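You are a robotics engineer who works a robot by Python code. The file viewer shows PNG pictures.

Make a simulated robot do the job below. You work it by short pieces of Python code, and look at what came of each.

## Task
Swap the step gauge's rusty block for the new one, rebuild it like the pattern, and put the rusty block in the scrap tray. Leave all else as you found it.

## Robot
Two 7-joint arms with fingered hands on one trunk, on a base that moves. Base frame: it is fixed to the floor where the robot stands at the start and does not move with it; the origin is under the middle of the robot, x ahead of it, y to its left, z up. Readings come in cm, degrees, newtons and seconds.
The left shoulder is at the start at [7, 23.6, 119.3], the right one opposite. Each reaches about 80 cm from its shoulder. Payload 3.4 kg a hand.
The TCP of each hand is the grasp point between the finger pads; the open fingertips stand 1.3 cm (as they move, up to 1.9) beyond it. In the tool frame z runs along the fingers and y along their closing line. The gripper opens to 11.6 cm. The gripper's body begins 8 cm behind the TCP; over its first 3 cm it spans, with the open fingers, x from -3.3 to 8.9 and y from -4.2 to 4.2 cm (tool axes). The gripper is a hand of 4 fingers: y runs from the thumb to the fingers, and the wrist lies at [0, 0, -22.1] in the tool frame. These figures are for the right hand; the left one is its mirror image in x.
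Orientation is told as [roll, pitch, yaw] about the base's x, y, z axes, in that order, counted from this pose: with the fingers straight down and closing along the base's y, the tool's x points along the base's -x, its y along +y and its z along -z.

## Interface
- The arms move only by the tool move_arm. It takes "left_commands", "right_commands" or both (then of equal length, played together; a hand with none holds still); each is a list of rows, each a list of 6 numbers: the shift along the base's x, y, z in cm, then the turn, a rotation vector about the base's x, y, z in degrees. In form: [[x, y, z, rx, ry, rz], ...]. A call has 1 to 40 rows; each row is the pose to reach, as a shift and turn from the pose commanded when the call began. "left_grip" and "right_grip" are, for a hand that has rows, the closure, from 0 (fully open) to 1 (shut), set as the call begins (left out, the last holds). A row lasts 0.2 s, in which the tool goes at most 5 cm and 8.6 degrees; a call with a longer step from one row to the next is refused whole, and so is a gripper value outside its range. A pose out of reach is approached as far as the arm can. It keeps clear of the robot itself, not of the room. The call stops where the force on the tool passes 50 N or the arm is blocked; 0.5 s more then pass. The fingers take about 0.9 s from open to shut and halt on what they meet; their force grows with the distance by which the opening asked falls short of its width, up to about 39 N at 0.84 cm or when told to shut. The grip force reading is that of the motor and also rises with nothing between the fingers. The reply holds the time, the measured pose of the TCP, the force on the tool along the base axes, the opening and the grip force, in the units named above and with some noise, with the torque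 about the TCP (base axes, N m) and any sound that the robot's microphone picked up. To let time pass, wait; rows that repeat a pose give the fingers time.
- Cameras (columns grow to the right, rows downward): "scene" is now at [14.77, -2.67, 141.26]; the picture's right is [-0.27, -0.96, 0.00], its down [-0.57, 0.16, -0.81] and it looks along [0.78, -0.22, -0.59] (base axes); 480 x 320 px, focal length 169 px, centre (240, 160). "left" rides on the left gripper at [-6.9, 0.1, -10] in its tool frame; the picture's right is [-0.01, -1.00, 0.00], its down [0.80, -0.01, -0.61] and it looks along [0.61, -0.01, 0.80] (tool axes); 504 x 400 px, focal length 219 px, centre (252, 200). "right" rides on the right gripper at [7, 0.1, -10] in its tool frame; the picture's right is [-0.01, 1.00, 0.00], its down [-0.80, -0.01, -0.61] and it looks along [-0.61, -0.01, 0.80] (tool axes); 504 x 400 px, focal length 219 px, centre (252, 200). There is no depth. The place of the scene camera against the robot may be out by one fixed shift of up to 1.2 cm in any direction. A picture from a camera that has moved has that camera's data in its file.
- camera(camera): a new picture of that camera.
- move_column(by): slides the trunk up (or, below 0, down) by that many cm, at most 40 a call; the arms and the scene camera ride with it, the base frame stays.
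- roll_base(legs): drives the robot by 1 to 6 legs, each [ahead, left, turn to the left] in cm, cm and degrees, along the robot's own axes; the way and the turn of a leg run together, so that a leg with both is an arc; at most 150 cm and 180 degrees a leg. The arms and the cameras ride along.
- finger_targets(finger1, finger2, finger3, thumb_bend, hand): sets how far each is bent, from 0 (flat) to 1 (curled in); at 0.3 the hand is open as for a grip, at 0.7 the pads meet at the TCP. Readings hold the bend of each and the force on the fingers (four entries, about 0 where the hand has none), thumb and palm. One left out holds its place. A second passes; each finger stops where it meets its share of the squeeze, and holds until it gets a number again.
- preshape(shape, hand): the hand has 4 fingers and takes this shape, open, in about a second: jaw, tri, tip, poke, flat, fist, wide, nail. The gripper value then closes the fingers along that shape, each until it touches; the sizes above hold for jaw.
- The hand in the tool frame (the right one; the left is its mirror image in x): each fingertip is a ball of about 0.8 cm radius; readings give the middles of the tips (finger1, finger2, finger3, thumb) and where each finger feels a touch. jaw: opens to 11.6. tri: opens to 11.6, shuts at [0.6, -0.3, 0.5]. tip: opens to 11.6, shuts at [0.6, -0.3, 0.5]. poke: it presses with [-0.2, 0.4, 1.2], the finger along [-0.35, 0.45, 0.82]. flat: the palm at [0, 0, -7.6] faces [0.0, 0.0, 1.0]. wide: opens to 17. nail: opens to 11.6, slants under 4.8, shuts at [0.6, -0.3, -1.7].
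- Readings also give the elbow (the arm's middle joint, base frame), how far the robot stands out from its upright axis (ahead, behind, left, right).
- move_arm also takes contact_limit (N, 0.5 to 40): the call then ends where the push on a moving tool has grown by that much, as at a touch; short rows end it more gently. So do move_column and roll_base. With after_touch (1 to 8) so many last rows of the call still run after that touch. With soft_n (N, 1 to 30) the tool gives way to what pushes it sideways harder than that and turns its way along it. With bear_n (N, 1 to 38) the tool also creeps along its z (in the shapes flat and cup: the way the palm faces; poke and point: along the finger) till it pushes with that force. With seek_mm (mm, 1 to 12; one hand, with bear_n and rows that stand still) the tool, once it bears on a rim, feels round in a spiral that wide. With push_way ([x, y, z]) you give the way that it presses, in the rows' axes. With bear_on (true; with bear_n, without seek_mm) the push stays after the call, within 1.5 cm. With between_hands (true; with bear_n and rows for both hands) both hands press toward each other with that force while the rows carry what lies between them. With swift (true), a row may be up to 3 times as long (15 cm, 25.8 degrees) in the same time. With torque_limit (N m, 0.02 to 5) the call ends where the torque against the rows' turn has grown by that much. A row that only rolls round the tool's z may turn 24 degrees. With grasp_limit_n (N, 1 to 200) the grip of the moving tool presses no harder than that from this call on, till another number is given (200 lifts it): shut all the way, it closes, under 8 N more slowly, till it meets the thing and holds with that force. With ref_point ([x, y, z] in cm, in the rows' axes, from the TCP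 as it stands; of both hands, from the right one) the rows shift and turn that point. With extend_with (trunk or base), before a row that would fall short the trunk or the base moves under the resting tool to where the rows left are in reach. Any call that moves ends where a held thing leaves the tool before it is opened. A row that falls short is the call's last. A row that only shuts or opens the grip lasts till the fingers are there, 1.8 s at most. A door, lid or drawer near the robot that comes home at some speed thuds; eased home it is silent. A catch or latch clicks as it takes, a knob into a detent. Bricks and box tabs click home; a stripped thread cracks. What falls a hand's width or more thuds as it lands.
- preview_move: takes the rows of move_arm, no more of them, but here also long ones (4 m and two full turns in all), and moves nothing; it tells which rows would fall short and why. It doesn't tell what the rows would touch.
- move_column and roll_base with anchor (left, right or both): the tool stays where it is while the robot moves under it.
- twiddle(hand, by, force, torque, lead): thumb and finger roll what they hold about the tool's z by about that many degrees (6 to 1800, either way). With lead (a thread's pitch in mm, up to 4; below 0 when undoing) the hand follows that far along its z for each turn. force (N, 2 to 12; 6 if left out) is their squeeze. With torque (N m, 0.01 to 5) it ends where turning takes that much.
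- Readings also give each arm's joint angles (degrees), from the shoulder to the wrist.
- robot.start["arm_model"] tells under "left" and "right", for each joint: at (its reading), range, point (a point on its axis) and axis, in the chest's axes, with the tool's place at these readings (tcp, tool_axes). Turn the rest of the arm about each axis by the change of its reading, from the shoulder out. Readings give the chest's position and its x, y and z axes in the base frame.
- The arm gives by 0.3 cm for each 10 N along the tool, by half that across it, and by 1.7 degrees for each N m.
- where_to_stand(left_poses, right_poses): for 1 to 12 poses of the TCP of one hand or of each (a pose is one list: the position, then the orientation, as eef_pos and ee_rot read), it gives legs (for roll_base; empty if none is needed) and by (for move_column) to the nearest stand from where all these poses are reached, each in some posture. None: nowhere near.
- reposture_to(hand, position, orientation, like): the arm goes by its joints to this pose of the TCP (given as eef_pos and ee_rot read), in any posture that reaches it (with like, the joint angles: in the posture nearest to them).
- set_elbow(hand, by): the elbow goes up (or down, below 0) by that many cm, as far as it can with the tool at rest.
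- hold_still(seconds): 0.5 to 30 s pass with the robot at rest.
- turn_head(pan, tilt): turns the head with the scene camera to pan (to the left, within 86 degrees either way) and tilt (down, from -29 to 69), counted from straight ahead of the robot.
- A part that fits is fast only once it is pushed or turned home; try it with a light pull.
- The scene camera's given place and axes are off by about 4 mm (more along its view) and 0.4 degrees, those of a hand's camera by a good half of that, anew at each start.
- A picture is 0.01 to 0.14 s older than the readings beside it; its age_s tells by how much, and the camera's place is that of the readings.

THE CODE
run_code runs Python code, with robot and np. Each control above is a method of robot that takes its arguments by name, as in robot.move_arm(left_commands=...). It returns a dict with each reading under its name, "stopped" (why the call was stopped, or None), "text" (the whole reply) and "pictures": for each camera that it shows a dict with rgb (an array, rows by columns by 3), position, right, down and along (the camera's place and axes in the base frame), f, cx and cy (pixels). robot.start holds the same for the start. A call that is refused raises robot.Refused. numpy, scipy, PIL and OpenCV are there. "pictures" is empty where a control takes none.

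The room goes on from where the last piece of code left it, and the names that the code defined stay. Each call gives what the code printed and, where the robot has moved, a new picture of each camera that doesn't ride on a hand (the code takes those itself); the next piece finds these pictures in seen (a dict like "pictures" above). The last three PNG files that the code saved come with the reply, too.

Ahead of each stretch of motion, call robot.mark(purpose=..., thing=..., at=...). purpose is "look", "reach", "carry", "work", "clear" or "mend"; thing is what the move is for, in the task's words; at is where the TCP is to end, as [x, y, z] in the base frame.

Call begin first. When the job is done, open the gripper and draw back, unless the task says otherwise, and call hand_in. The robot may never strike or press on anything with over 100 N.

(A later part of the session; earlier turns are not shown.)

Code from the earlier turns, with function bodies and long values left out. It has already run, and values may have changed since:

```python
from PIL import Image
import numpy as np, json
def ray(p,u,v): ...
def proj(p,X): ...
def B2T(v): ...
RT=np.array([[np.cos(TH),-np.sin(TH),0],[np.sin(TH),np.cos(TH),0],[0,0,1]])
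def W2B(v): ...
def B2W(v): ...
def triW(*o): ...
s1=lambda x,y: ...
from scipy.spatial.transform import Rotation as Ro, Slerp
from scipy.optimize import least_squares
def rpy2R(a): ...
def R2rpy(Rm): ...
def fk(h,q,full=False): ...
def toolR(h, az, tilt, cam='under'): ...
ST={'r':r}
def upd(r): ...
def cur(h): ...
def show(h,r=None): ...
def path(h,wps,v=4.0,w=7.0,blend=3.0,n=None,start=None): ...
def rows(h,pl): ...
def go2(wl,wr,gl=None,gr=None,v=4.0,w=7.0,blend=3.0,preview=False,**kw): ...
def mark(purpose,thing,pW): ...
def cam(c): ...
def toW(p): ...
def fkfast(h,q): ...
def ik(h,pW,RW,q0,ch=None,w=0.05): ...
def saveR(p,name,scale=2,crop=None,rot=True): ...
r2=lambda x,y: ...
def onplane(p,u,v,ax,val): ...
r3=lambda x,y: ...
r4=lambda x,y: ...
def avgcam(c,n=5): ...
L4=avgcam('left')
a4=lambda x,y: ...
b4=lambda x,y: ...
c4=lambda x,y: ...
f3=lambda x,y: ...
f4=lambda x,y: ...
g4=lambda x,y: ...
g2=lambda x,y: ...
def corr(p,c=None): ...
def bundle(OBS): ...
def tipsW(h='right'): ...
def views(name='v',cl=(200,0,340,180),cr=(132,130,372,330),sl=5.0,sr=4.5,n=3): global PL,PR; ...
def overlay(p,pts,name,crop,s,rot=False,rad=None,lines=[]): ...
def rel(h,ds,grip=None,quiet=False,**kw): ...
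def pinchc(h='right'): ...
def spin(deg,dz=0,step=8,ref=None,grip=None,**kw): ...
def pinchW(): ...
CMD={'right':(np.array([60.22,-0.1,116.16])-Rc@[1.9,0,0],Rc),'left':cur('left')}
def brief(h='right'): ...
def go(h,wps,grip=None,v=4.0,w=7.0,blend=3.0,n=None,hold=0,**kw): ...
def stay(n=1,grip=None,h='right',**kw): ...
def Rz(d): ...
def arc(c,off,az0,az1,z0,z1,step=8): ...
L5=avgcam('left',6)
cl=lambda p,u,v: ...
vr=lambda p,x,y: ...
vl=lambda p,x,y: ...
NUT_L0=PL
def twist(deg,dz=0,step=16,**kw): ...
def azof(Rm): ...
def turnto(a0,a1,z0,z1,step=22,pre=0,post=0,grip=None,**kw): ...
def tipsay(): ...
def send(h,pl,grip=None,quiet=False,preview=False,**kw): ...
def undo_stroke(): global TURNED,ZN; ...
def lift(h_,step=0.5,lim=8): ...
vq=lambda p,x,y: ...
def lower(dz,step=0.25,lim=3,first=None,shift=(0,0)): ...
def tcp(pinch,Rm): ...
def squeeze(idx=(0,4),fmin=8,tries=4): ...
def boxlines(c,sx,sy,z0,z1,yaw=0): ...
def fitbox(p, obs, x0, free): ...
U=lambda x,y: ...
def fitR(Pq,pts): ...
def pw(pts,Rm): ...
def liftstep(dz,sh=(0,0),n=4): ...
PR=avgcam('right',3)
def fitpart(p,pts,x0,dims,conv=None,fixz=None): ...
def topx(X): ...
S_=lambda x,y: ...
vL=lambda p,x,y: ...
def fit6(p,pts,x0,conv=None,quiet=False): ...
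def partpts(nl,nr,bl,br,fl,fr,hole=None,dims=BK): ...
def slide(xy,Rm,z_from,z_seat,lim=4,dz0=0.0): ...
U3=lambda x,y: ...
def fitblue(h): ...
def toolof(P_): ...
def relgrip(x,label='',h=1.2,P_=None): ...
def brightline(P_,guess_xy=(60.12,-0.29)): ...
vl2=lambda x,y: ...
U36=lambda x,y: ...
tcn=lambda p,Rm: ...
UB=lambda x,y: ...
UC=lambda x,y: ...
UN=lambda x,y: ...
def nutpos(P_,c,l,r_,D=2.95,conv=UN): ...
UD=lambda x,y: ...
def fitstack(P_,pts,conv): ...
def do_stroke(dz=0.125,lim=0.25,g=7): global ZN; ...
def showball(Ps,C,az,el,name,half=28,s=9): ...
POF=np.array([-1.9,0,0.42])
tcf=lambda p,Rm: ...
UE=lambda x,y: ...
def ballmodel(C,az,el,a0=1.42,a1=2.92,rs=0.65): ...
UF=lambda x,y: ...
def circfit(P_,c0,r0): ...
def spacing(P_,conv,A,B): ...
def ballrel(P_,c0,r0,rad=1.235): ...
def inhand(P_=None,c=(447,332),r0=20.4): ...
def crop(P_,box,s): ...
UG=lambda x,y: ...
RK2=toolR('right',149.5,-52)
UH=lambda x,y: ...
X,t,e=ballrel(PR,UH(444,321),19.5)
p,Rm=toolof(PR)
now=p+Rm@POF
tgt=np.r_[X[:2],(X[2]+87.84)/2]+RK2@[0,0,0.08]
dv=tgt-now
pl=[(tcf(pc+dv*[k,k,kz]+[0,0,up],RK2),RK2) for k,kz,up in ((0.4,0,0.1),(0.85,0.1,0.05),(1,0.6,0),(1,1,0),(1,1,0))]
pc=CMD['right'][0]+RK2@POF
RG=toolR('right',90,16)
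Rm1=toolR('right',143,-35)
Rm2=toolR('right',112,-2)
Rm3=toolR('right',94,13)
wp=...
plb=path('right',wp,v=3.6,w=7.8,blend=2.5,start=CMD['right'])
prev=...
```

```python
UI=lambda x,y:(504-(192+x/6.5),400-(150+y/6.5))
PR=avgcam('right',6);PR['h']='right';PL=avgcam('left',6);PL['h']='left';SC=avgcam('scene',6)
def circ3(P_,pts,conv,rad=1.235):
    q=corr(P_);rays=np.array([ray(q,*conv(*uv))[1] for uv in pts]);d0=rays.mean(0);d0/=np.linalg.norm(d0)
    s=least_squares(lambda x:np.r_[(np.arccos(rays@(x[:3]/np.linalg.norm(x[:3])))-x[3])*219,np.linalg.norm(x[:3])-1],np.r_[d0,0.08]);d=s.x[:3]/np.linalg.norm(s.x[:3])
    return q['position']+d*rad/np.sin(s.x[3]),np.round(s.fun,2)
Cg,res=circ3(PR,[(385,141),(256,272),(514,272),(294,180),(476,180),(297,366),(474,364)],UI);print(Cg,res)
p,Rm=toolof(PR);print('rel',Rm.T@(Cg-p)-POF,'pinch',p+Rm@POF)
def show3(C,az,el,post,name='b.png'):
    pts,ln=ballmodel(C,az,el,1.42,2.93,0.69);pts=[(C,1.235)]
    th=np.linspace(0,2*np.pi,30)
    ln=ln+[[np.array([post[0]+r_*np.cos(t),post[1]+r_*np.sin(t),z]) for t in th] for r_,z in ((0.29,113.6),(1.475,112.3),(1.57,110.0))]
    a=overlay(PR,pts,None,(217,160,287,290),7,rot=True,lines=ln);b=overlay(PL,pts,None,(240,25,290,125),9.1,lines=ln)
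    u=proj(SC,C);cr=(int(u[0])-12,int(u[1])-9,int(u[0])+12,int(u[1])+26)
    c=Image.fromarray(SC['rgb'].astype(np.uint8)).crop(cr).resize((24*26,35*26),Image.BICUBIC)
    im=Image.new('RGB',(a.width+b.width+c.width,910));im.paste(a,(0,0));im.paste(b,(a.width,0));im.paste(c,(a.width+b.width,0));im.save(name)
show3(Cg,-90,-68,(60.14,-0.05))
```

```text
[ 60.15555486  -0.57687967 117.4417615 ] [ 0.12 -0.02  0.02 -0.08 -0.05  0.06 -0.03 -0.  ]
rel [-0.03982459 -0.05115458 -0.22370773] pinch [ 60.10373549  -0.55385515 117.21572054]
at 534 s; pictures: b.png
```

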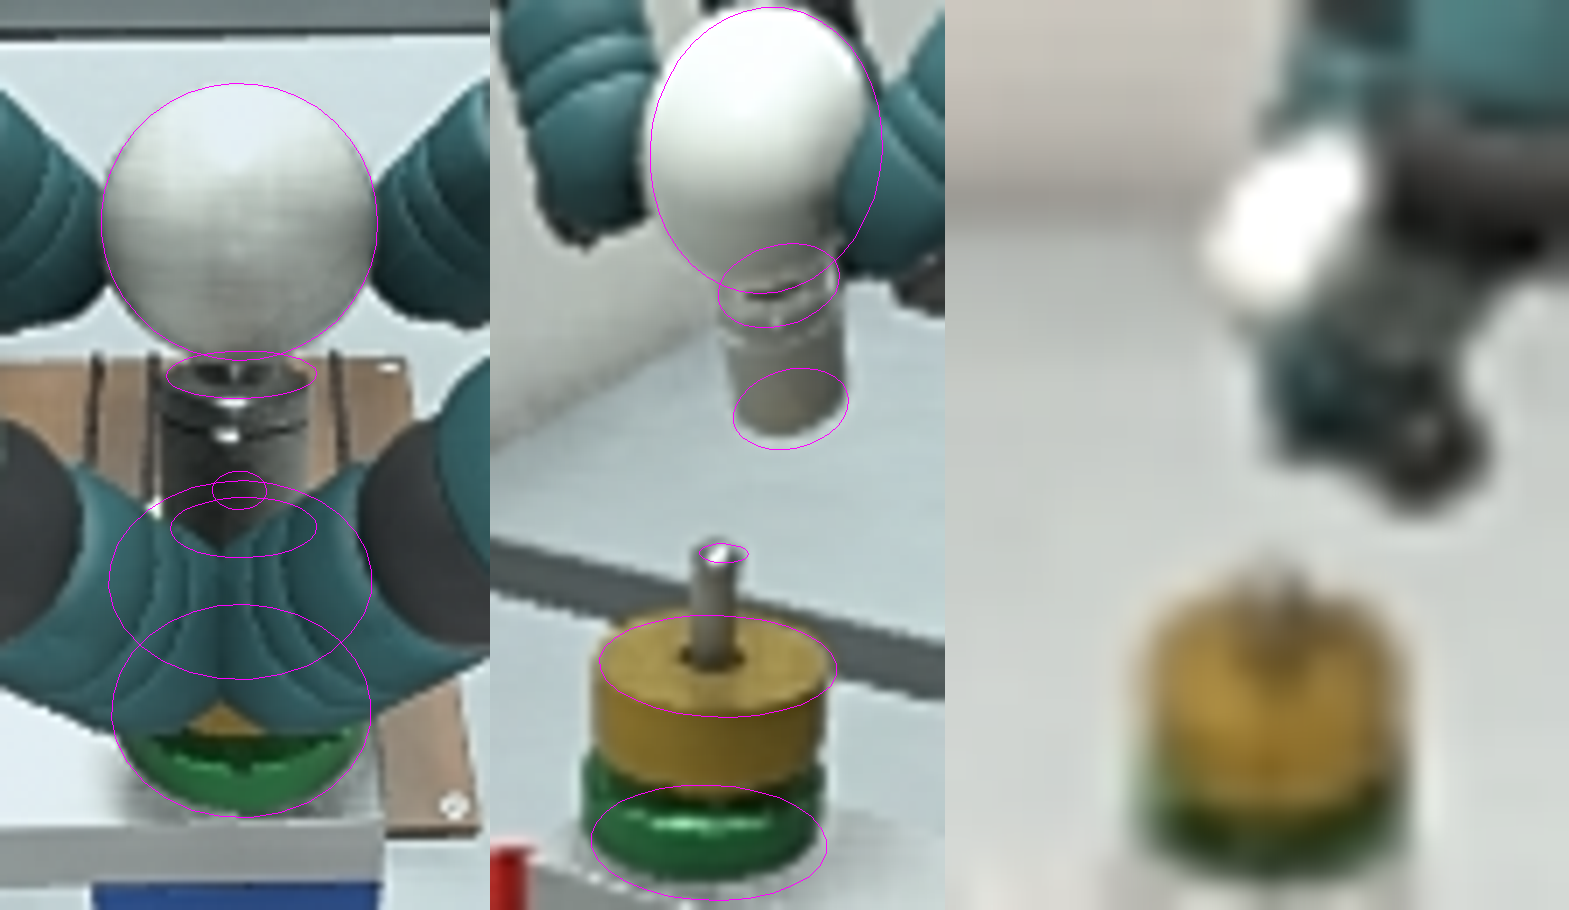

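```python
PB=POF+np.array([-0.04,-0.05,-0.22]);tcb=lambda p,Rm:np.array(p,float)-Rm@PB
RG2=toolR('right',62,36)
b0=CMD['right'][0]+RG@PB;b1=np.array([60.06,0.0,117.1])
sl=Slerp([0,1],Ro.from_matrix([RG,RG2]))
pl=[(tcb(b0+(b1-b0)*k,sl(k).as_matrix()),sl(k).as_matrix()) for k in (0.14,0.38,0.62,0.86,1.0,1.0)]
if send('right',pl,preview=True):
    send('right',pl)
    views('v',cl=(230,25,300,115),sl=10,cr=(192,150,312,290),sr=6.5);tipsay()
```

```text
every row is in reach
t 535.3 p [ 59.3   -1.55 116.13] err [ 0.07 -0.08  0.01] [-0.1  0.5 -0.6] F [-0.3  0.1 -0.5] T [ 0.   -0.01  0.01] w 0.34 ff [0.0, 3.4, 3.3, 0.0, 0.0, 0.1] q [113, 39, -93, 101, -71, 62, 91]
   tips [[1.93, 0.8, 0.55], [-1.89, 1.74, 0.46], [-1.9, -1.9, 0.42], [1.9, -0.46, 0.49]] touch [None, [-1.86, 1.13, 0.45], [-1.95, -1.25, 0.49], None]
at 535 s; pictures: scene, v.png
```

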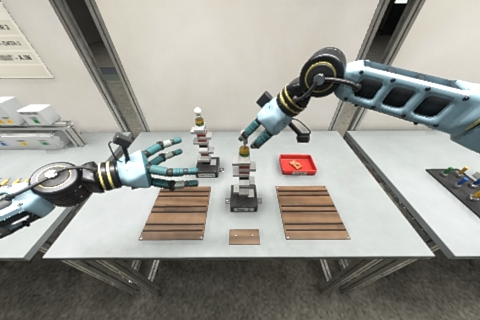

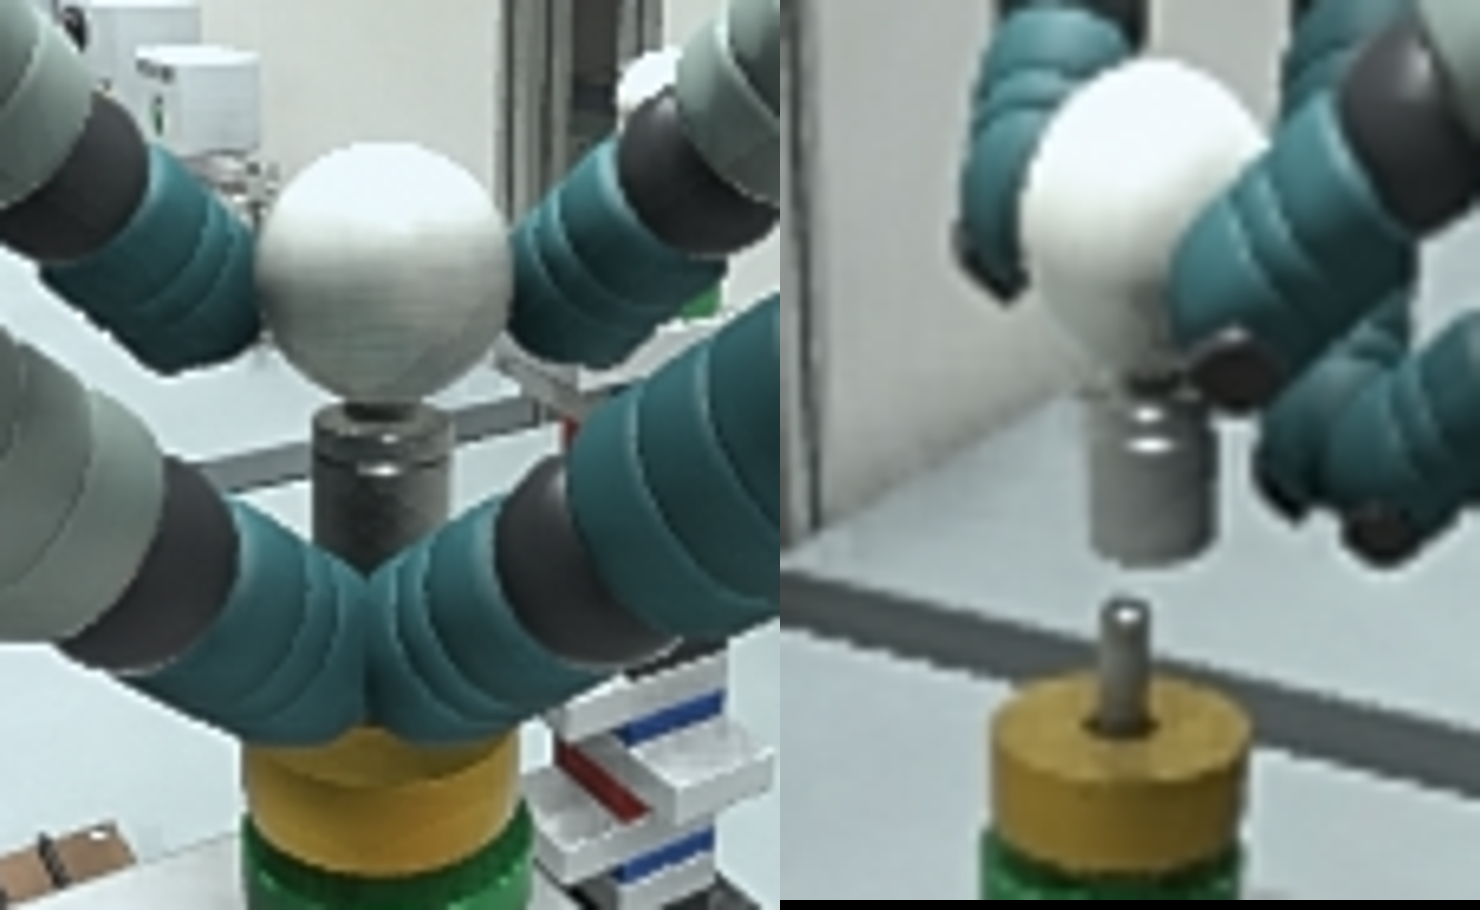

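```python
p0,R_=CMD['right']
r=send('right',[(p0+[0.13,0.24,-0.05],R_)]*2)
views('v',cl=(230,25,300,115),sl=10,cr=(192,150,312,290),sr=6.5)
```

```text
t 535.9 p [ 59.47  -1.34 116.11] err [ 0.11 -0.11  0.04] [ 0.1  0.5 -0.3] F [-0.2  0.8 -0.2] T [-0.03 -0.01  0.01] w 0.34 ff [0.1, 3.4, 3.4, 0.0, 0.1, 0.1] q [113, 39, -93, 100, -71, 62, 91]
at 536 s; pictures: scene, v.png
```

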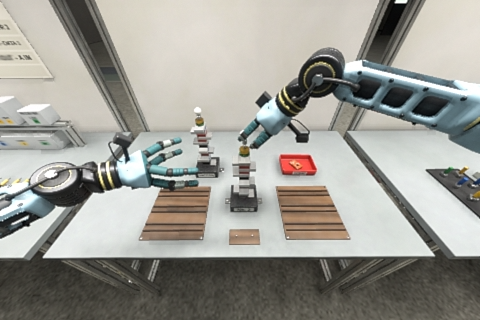

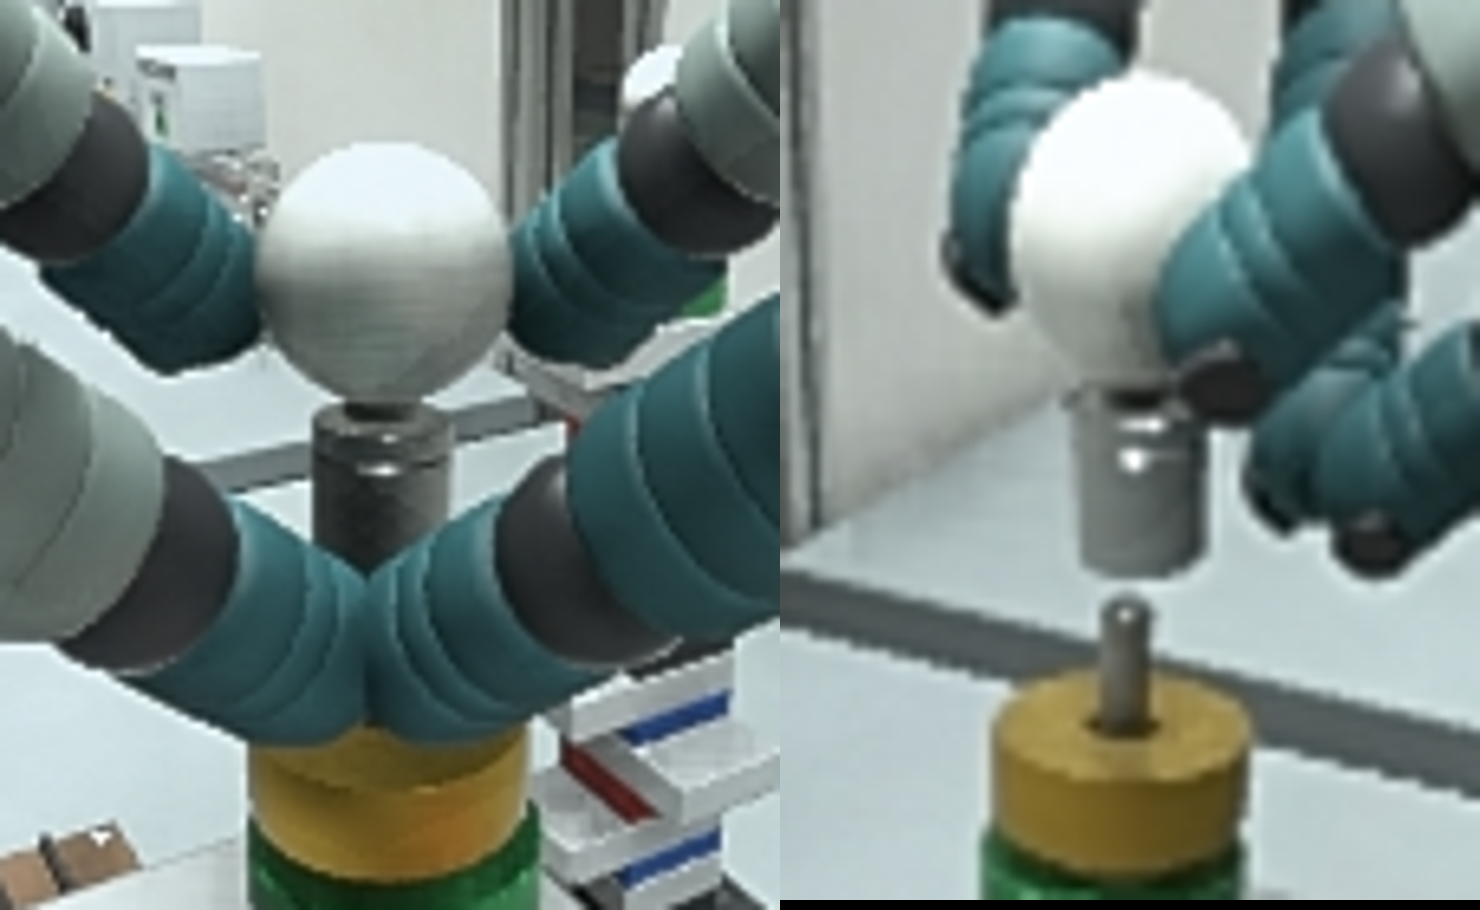

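```python
p0,R_=CMD['right']
r=send('right',[(p0+[0.11,0.13,-0.2],R_)]*2,contact_limit=3)
views('v',cl=(230,25,300,115),sl=10,cr=(192,150,312,290),sr=6.5)
```

```text
t 536.6 p [ 59.65  -1.25 115.94] err [ 0.18 -0.16  0.07] [ 0.1  0.5 -0.3] F [-0.3  0.3  0.9] T [-0.01 -0.03  0.01] w 0.34 ff [0.0, 3.4, 3.3, 0.1, 0.0, 0.0] q [112, 38, -93, 100, -71, 61, 91]
at 537 s; pictures: scene, v.png
```

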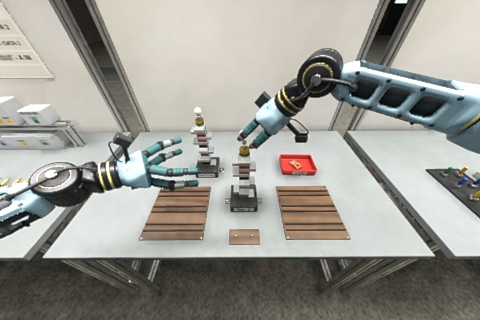

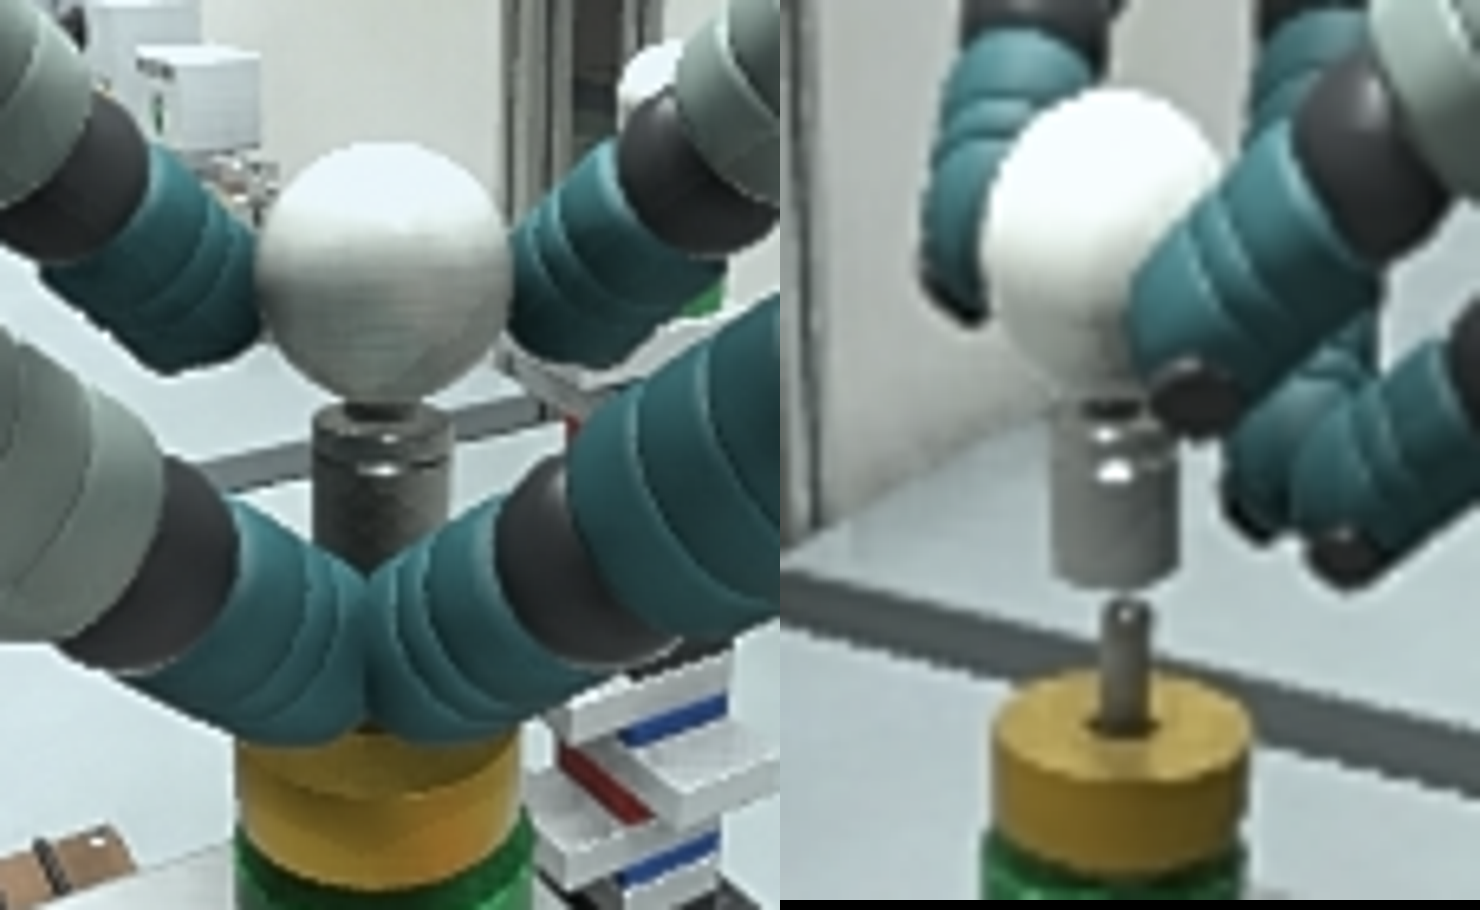

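```python
mark('work','ball',(59.45,-1.15,114.6))
r=lower(0.75,step=0.15,lim=2.5,shift=(-0.05,-0.05))
views('v',cl=(230,25,300,115),sl=10,cr=(192,150,312,290),sr=6.5)
```

```text
t 538.1 p [ 59.48  -1.07 115.19] err [0.06 0.08 0.07] [ 0.   0.5 -0.4] F [ 0.1 -0.2  0. ] T [ 0.01 -0.03  0.  ] w 0.34 ff [0.0, 3.4, 3.4, 0.1, 0.0, 0.0] q [112, 39, -94, 101, -72, 61, 92]
at 538 s; pictures: scene, v.png
```

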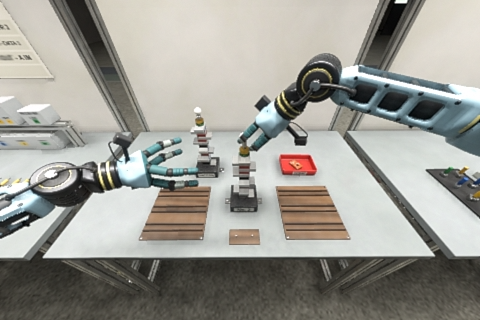

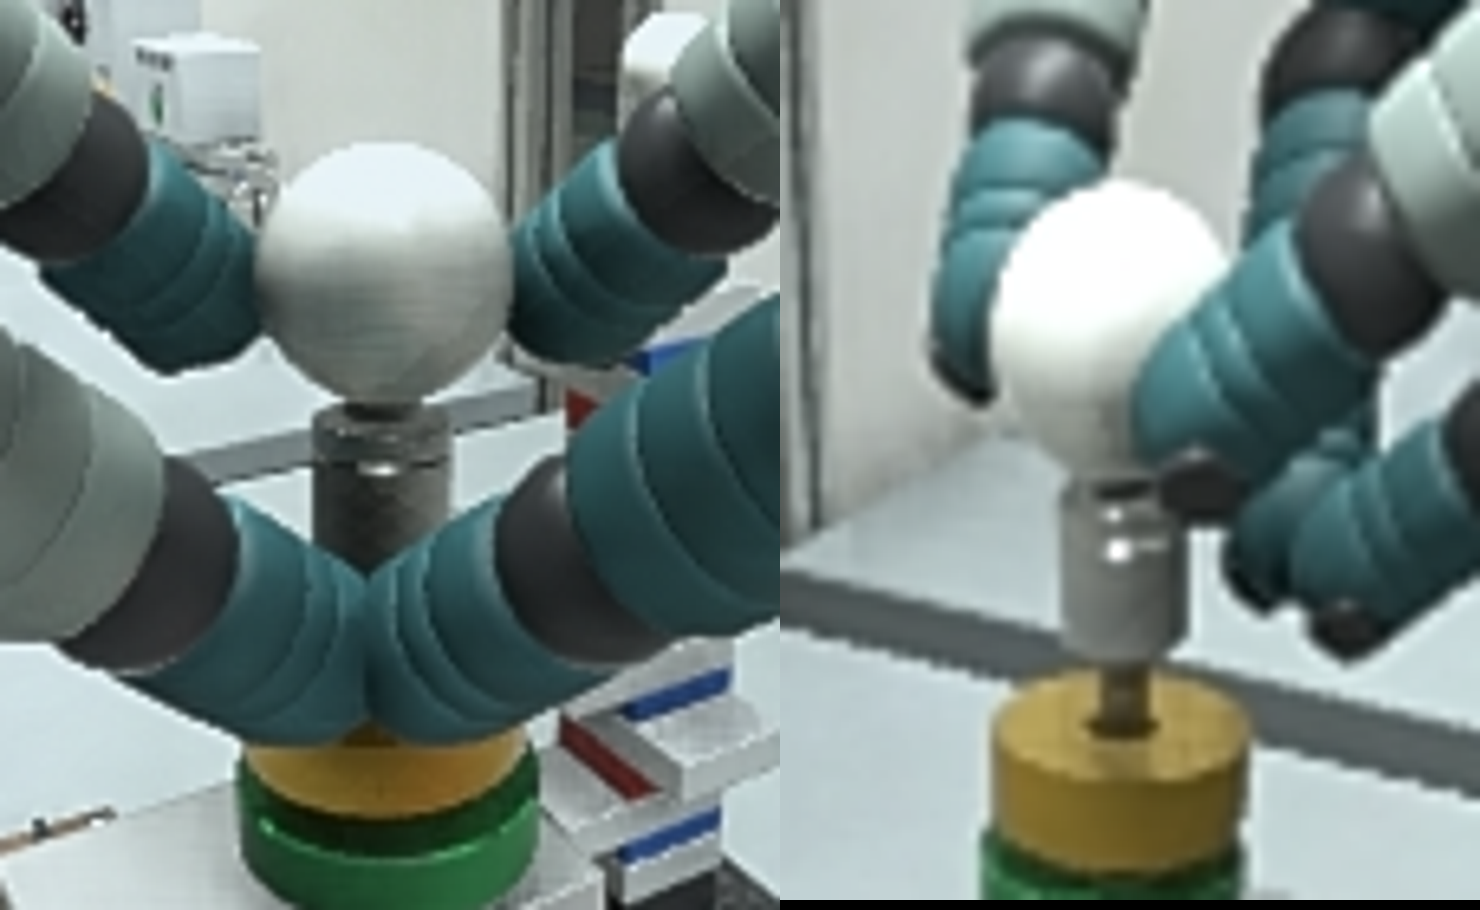

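```python
r=lower(0.9,step=0.15,lim=3.0)
views('v',cl=(230,25,300,115),sl=10,cr=(192,150,312,290),sr=6.5)
```

```text
t 539.9 p [ 59.34  -1.27 114.6 ] err [-0.07 -0.12  0.  ] [ 0.1  0.5 -0.3] F [-1.1 -0.7 -0.5] T [-0.02 -0.02  0.03] w 0.35 ff [0.0, 4.3, 3.1, 0.0, 0.0, 0.0] q [111, 39, -94, 102, -72, 60, 91]
  >> stopped in row 6 (right hand): the force on the tool changed by as much as was asked; the commanded pose now lies on the row's line, as far along as the tool got ['heard: snap']
at 540 s; pictures: scene, v.png
```

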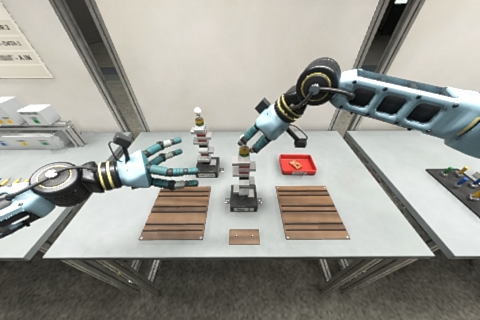

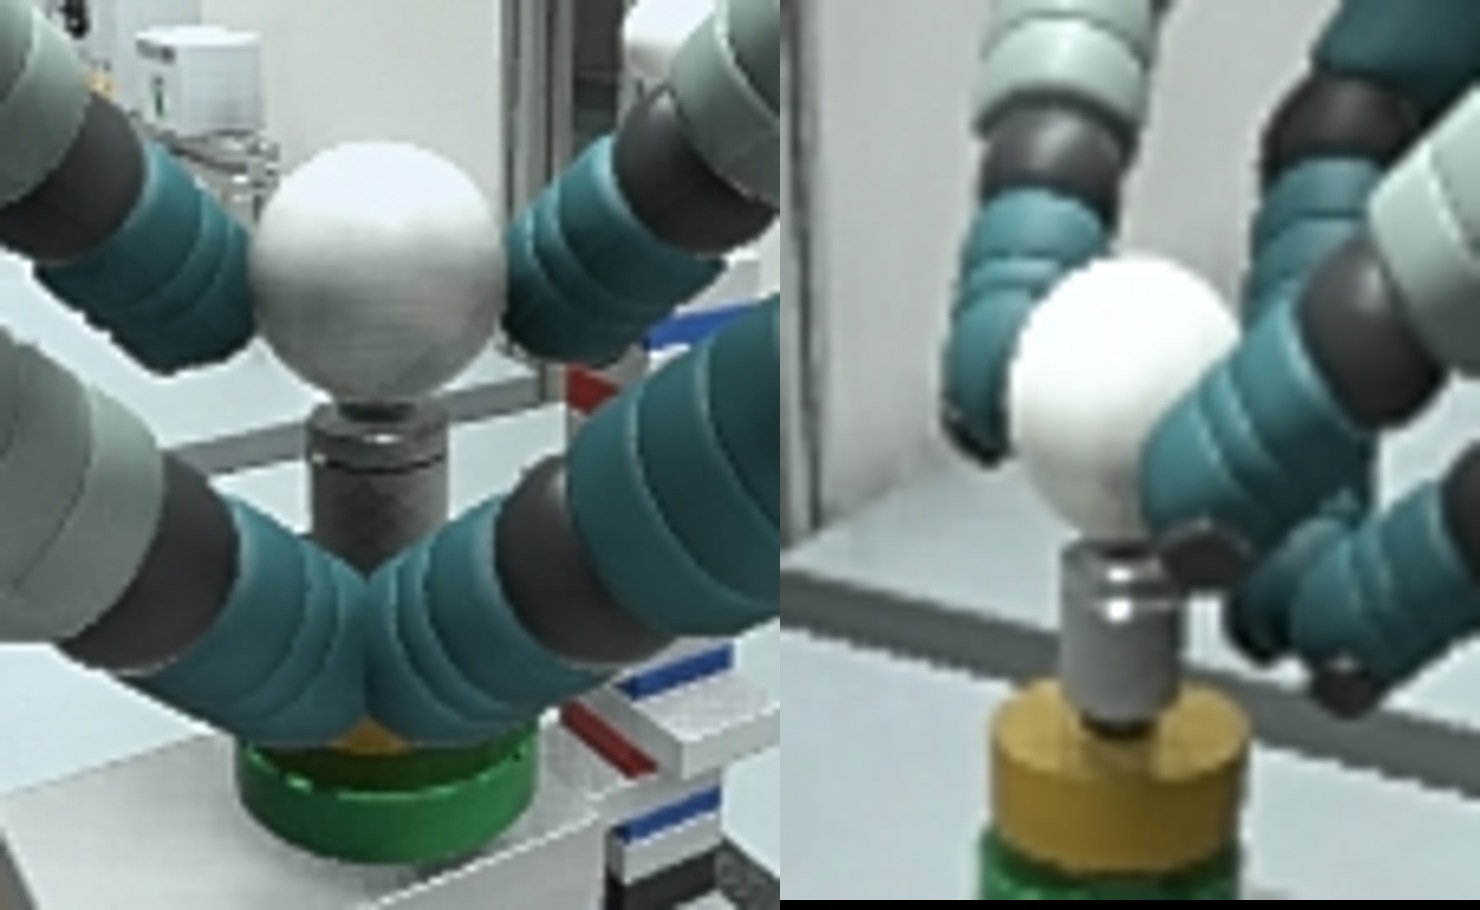

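```python
SEAT_L=PL
r=lift(0.3,step=0.1,lim=2.5)
views('v',cl=(230,25,300,115),sl=10,cr=(192,150,312,290),sr=6.5)
```

```text
t 541.1 p [ 59.39  -1.3  114.74] err [-0.03 -0.16 -0.  ] [ 0.1  0.2 -0.6] F [-1.  -2.  -0.4] T [ 0.   -0.04  0.03] w 0.36 ff [0.1, 3.5, 3.4, 0.0, 0.1, 0.0] q [111, 39, -94, 101, -72, 60, 92]
  >> stopped in row 3 (right hand): the force on the tool changed by as much as was asked; the commanded pose now lies on the row's line, as far along as the tool got []
at 541 s; pictures: scene, v.png
```

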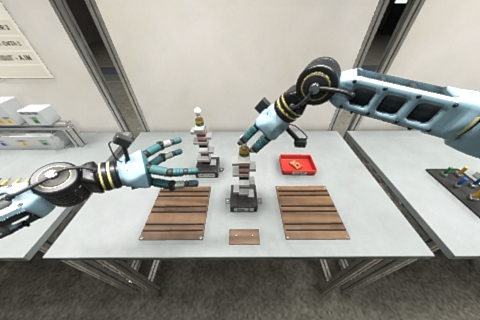

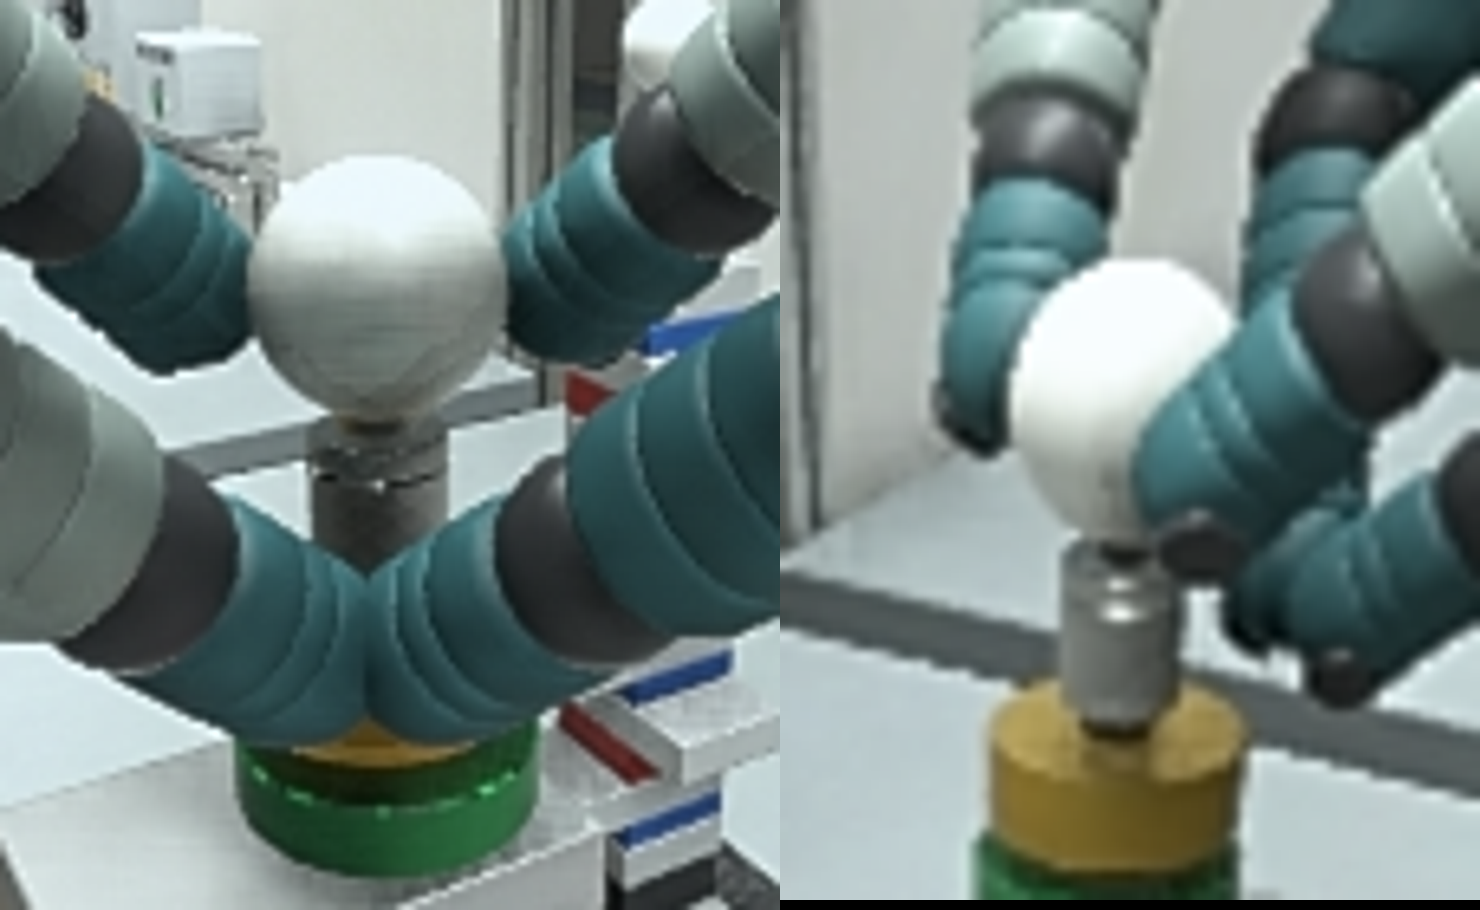

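```python
for k,v in list(globals().items()):
    if isinstance(v,dict) and 'rgb' in v and 'position' in v:
        print(k,v['rgb'].shape,np.round(B2W(np.array(v['position'])),1))
```

```text
S (320, 480, 3) [  5.1 -17.  141.3]
R (400, 504, 3) [ 18.5 -24.2 145.9]
L (400, 504, 3) [ 38.7  14.3 141. ]
sc (320, 480, 3) [ 11.8 -11.3 141.4]
S1 (320, 480, 3) [ 14.8   0.2 140.3]
L1 (400, 504, 3) [ 57.1  15.8 141.1]
R1 (400, 504, 3) [ 25.1 -13.6 145.8]
R2 (400, 504, 3) [ 31.9 -16.1 116.9]
SW (320, 480, 3) [  0.8 -33.6 141.3]
RW0 (400, 504, 3) [ 15.8 -36.  145.9]
LW0 (400, 504, 3) [ 22.   7. 141.]
S1W (320, 480, 3) [  4.2 -14.2 140.3]
L1W (400, 504, 3) [ 38.8  14.6 141.1]
R1W (400, 504, 3) [ 18.5 -23.8 145.8]
L3 (400, 504, 3) [ 21.   15.5 122.8]
L4 (400, 504, 3) [ 28.5  18.3 122.7]
R4 (400, 504, 3) [ 49.   -5.4 132.3]
PL (400, 504, 3) [ 28.6  18.2 123. ]
PR (400, 504, 3) [ 44.9 -12.  118.6]
S5 (320, 480, 3) [ 11.9 -11.  140.4]
L5 (400, 504, 3) [ 28.8  18.6 122.7]
R2c (400, 504, 3) [ 31.9 -16.3 117.4]
NUT_L0 (400, 504, 3) [ 28.8  18.4 122.7]
S6 (320, 480, 3) [ 11.7 -11.4 140.4]
R6 (400, 504, 3) [ 46.5 -30.9 105. ]
L6 (400, 504, 3) [ 28.6  18.1 122.8]
Pq (400, 504, 3) [ 50.4  -9.1 110.6]
g (400, 504, 3) [32.6  0.2 97.8]
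q (400, 504, 3) [ 50.8 -13.8 104.2]
PNEW (400, 504, 3) [ 40.1 -21.8  93.8]
PRf (400, 504, 3) [ 50.4  -8.8 106.8]
PLf (400, 504, 3) [ 28.6  18.2 122.7]
gg (400, 504, 3) [ 50.7  -9.3 119.7]
pc_ (400, 504, 3) [ 49.2 -26.7  92.8]
PBLUE (400, 504, 3) [ 45.6 -28.1  92.8]
B0 (400, 504, 3) [ 45.6 -28.1  92.8]
PBALL1 (400, 504, 3) [ 40.  -24.8  96.4]
PTOP (400, 504, 3) [ 51.2 -14.  104.1]
PHELD0 (400, 504, 3) [ 51.1 -13.8 101.1]
PU (400, 504, 3) [ 61.2 -28.  102.3]
SC (320, 480, 3) [ 11.8 -11.3 141.4]
SEAT_L (400, 504, 3) [ 28.6  18.2 122.7]
at 541 s; pictures: none, as the robot has not moved
```

```python
ims=[]
for P in (L4,L5,NUT_L0,PL):
    c=proj(P,[60.14,-0.05,112.3])
    a=Image.fromarray(np.asarray(P['rgb']).astype(np.uint8)).crop((int(c[0]-28),int(c[1]-60),int(c[0]+28),int(c[1]+75)))
    ims.append(a.resize((a.width*7,a.height*7),Image.BICUBIC));print(c)
im=Image.new('RGB',(sum(i.width for i in ims),ims[0].height));x=0
for i in ims: im.paste(i,(x,0));x+=i.width
im.save('c.png')
```

```text
[264.46042988  96.94153827]
[267.06560961  97.02975533]
[266.14301197  97.74510764]
[263.93851121  99.66671085]
at 541 s; pictures: c.png
```

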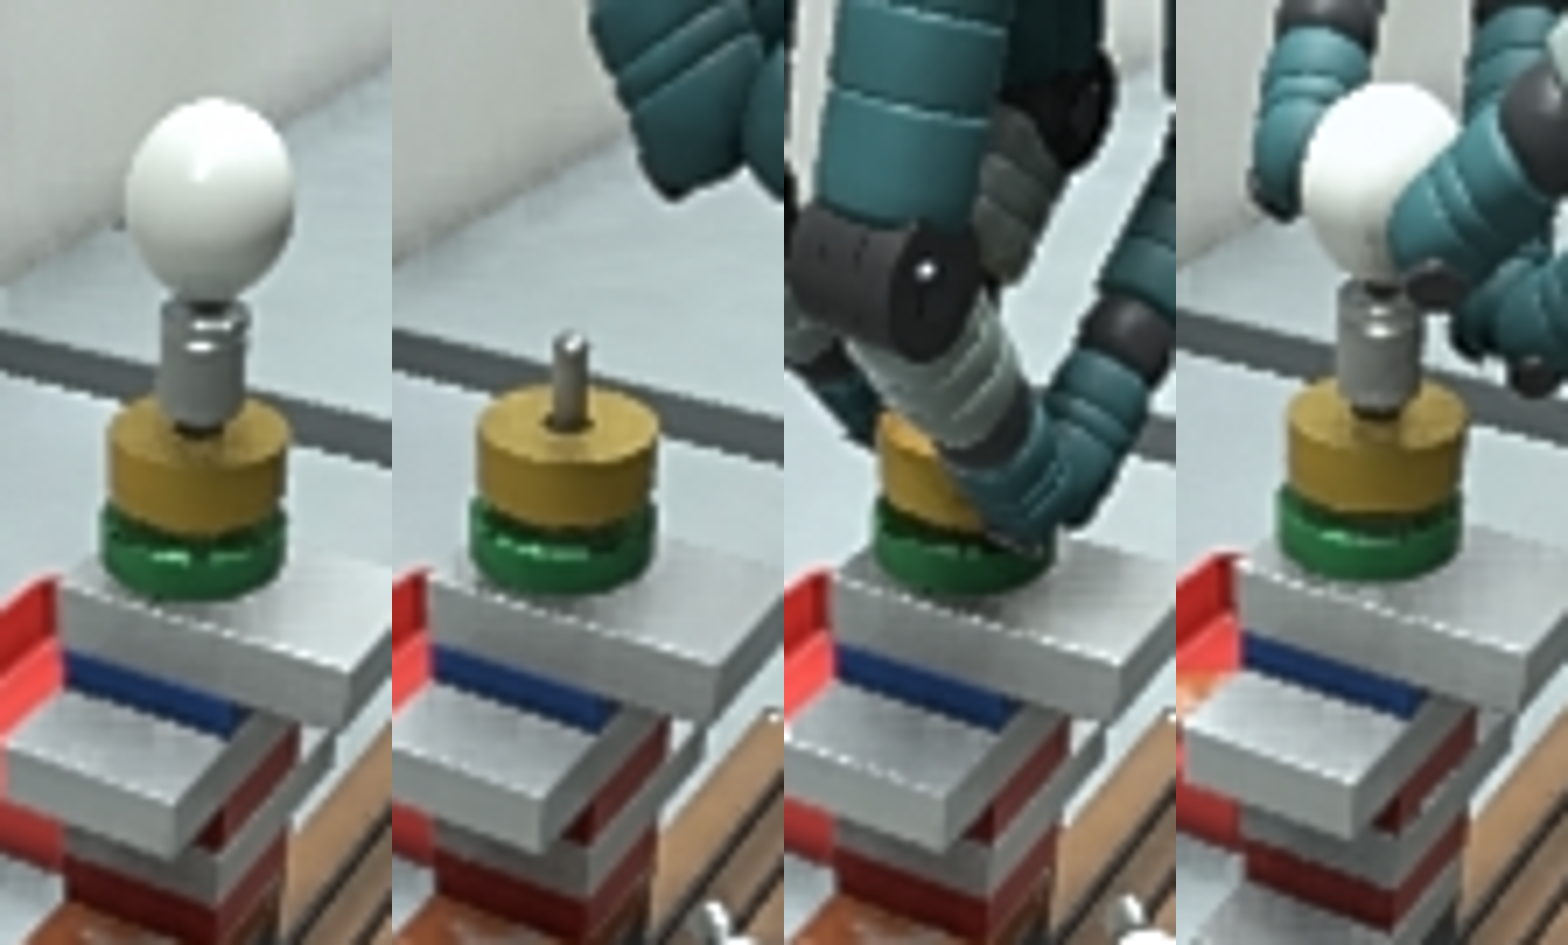

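```python
p0,R_=CMD['right'];tz=R_[:,2]
pl=path('right',[(p0-tz*6,R_),(np.array([49.,-17.,123.]),toolR('right',50,42))],4.0,7.0,3.0,None,start=CMD['right'])
for p,_ in pl: print(np.round(p,1))
send('right',pl,preview=True)
pL,RL=CMD['left']
send('left',[(pL+np.array([-9,7,2])*s,RL) for s in np.linspace(0.2,1,5)],preview=True)
print(ST['r']['left_grip_width'])
```

```text
[ 59.  -2. 116.]
[ 58.   -3.7 118.3]
[ 56.7  -5.8 119.9]
[ 55.   -8.2 120.7]
[ 53.3 -10.7 121.3]
[ 51.6 -13.2 122. ]
[ 49.9 -15.7 122.7]
[ 49. -17. 123.]
every row is in reach
every row is in reach
11.61
at 541 s; pictures: scene
```

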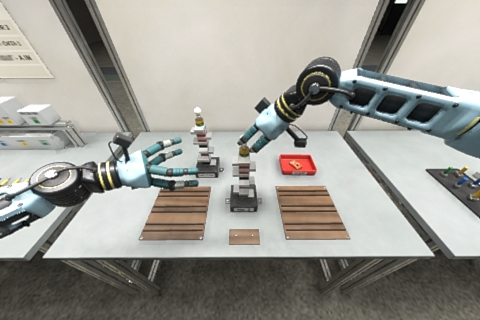

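```python
mark('clear','ball',(49,-17,123))
rowsR=[(p0,R_)]*3+pl
n=len(rowsR)
ss=np.r_[np.zeros(3),(1-np.cos(np.pi*np.arange(1,n-2)/(n-3)))/2]
dL=np.array([-8,6,1.5])
def rows_(h,pl_):
    q0,Q0=CMD[h]
    return [np.r_[RT@(np.array(p)-q0),RT@Ro.from_matrix(Rm@Q0.T).as_rotvec(degrees=True)].round(4).tolist() for p,Rm in pl_]
rowsL=[(pL+dL*s,RL) for s in ss]
r=upd(robot.move_arm(right_commands=rows_('right',rowsR),left_commands=rows_('left',rowsL),right_grip=0.0))
CMD['right']=rowsR[-1];CMD['left']=rowsL[-1]
brief('right');brief('left')
PL=avgcam('left',3);PR=avgcam('right',3);SC=avgcam('scene',4)
Image.fromarray(PL['rgb'].astype(np.uint8)).resize((1260,1000),Image.BICUBIC).save('l.png')
Image.fromarray(PR['rgb'].astype(np.uint8)[::-1,::-1]).resize((1260,1000),Image.BICUBIC).save('r.png')
Image.fromarray(SC['rgb'].astype(np.uint8)).crop((130,90,370,260)).resize((1440,1020),Image.BICUBIC).save('s.png')
```

```text
t 545.3 p [ 49.17 -16.81 122.89] err [ 0.17  0.19 -0.11] [ 0.1  0.3 -0.4] F [-0.3 -0.2 -0.1] T [-0.    0.04 -0.01] w 11.58 ff [0.0, 0.0, 0.0, 0.1, 0.0, 0.1] q [122, 78, -83, 127, -64, 73, 97]
t 545.3 p [ 44.96  21.12 115.59] err [-0.02 -0.14  0.02] [ 0.1  0.  -0.1] F [0.4 0.1 0.4] T [-0.02 -0.03  0.  ] w 11.61 ff [0.0, 0.0, 0.0, 0.0, 0.0, 0.0] q [111, 120, -109, 141, -32, 41, -155]
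at 545 s; pictures: scene, l.png, r.png, s.png
```

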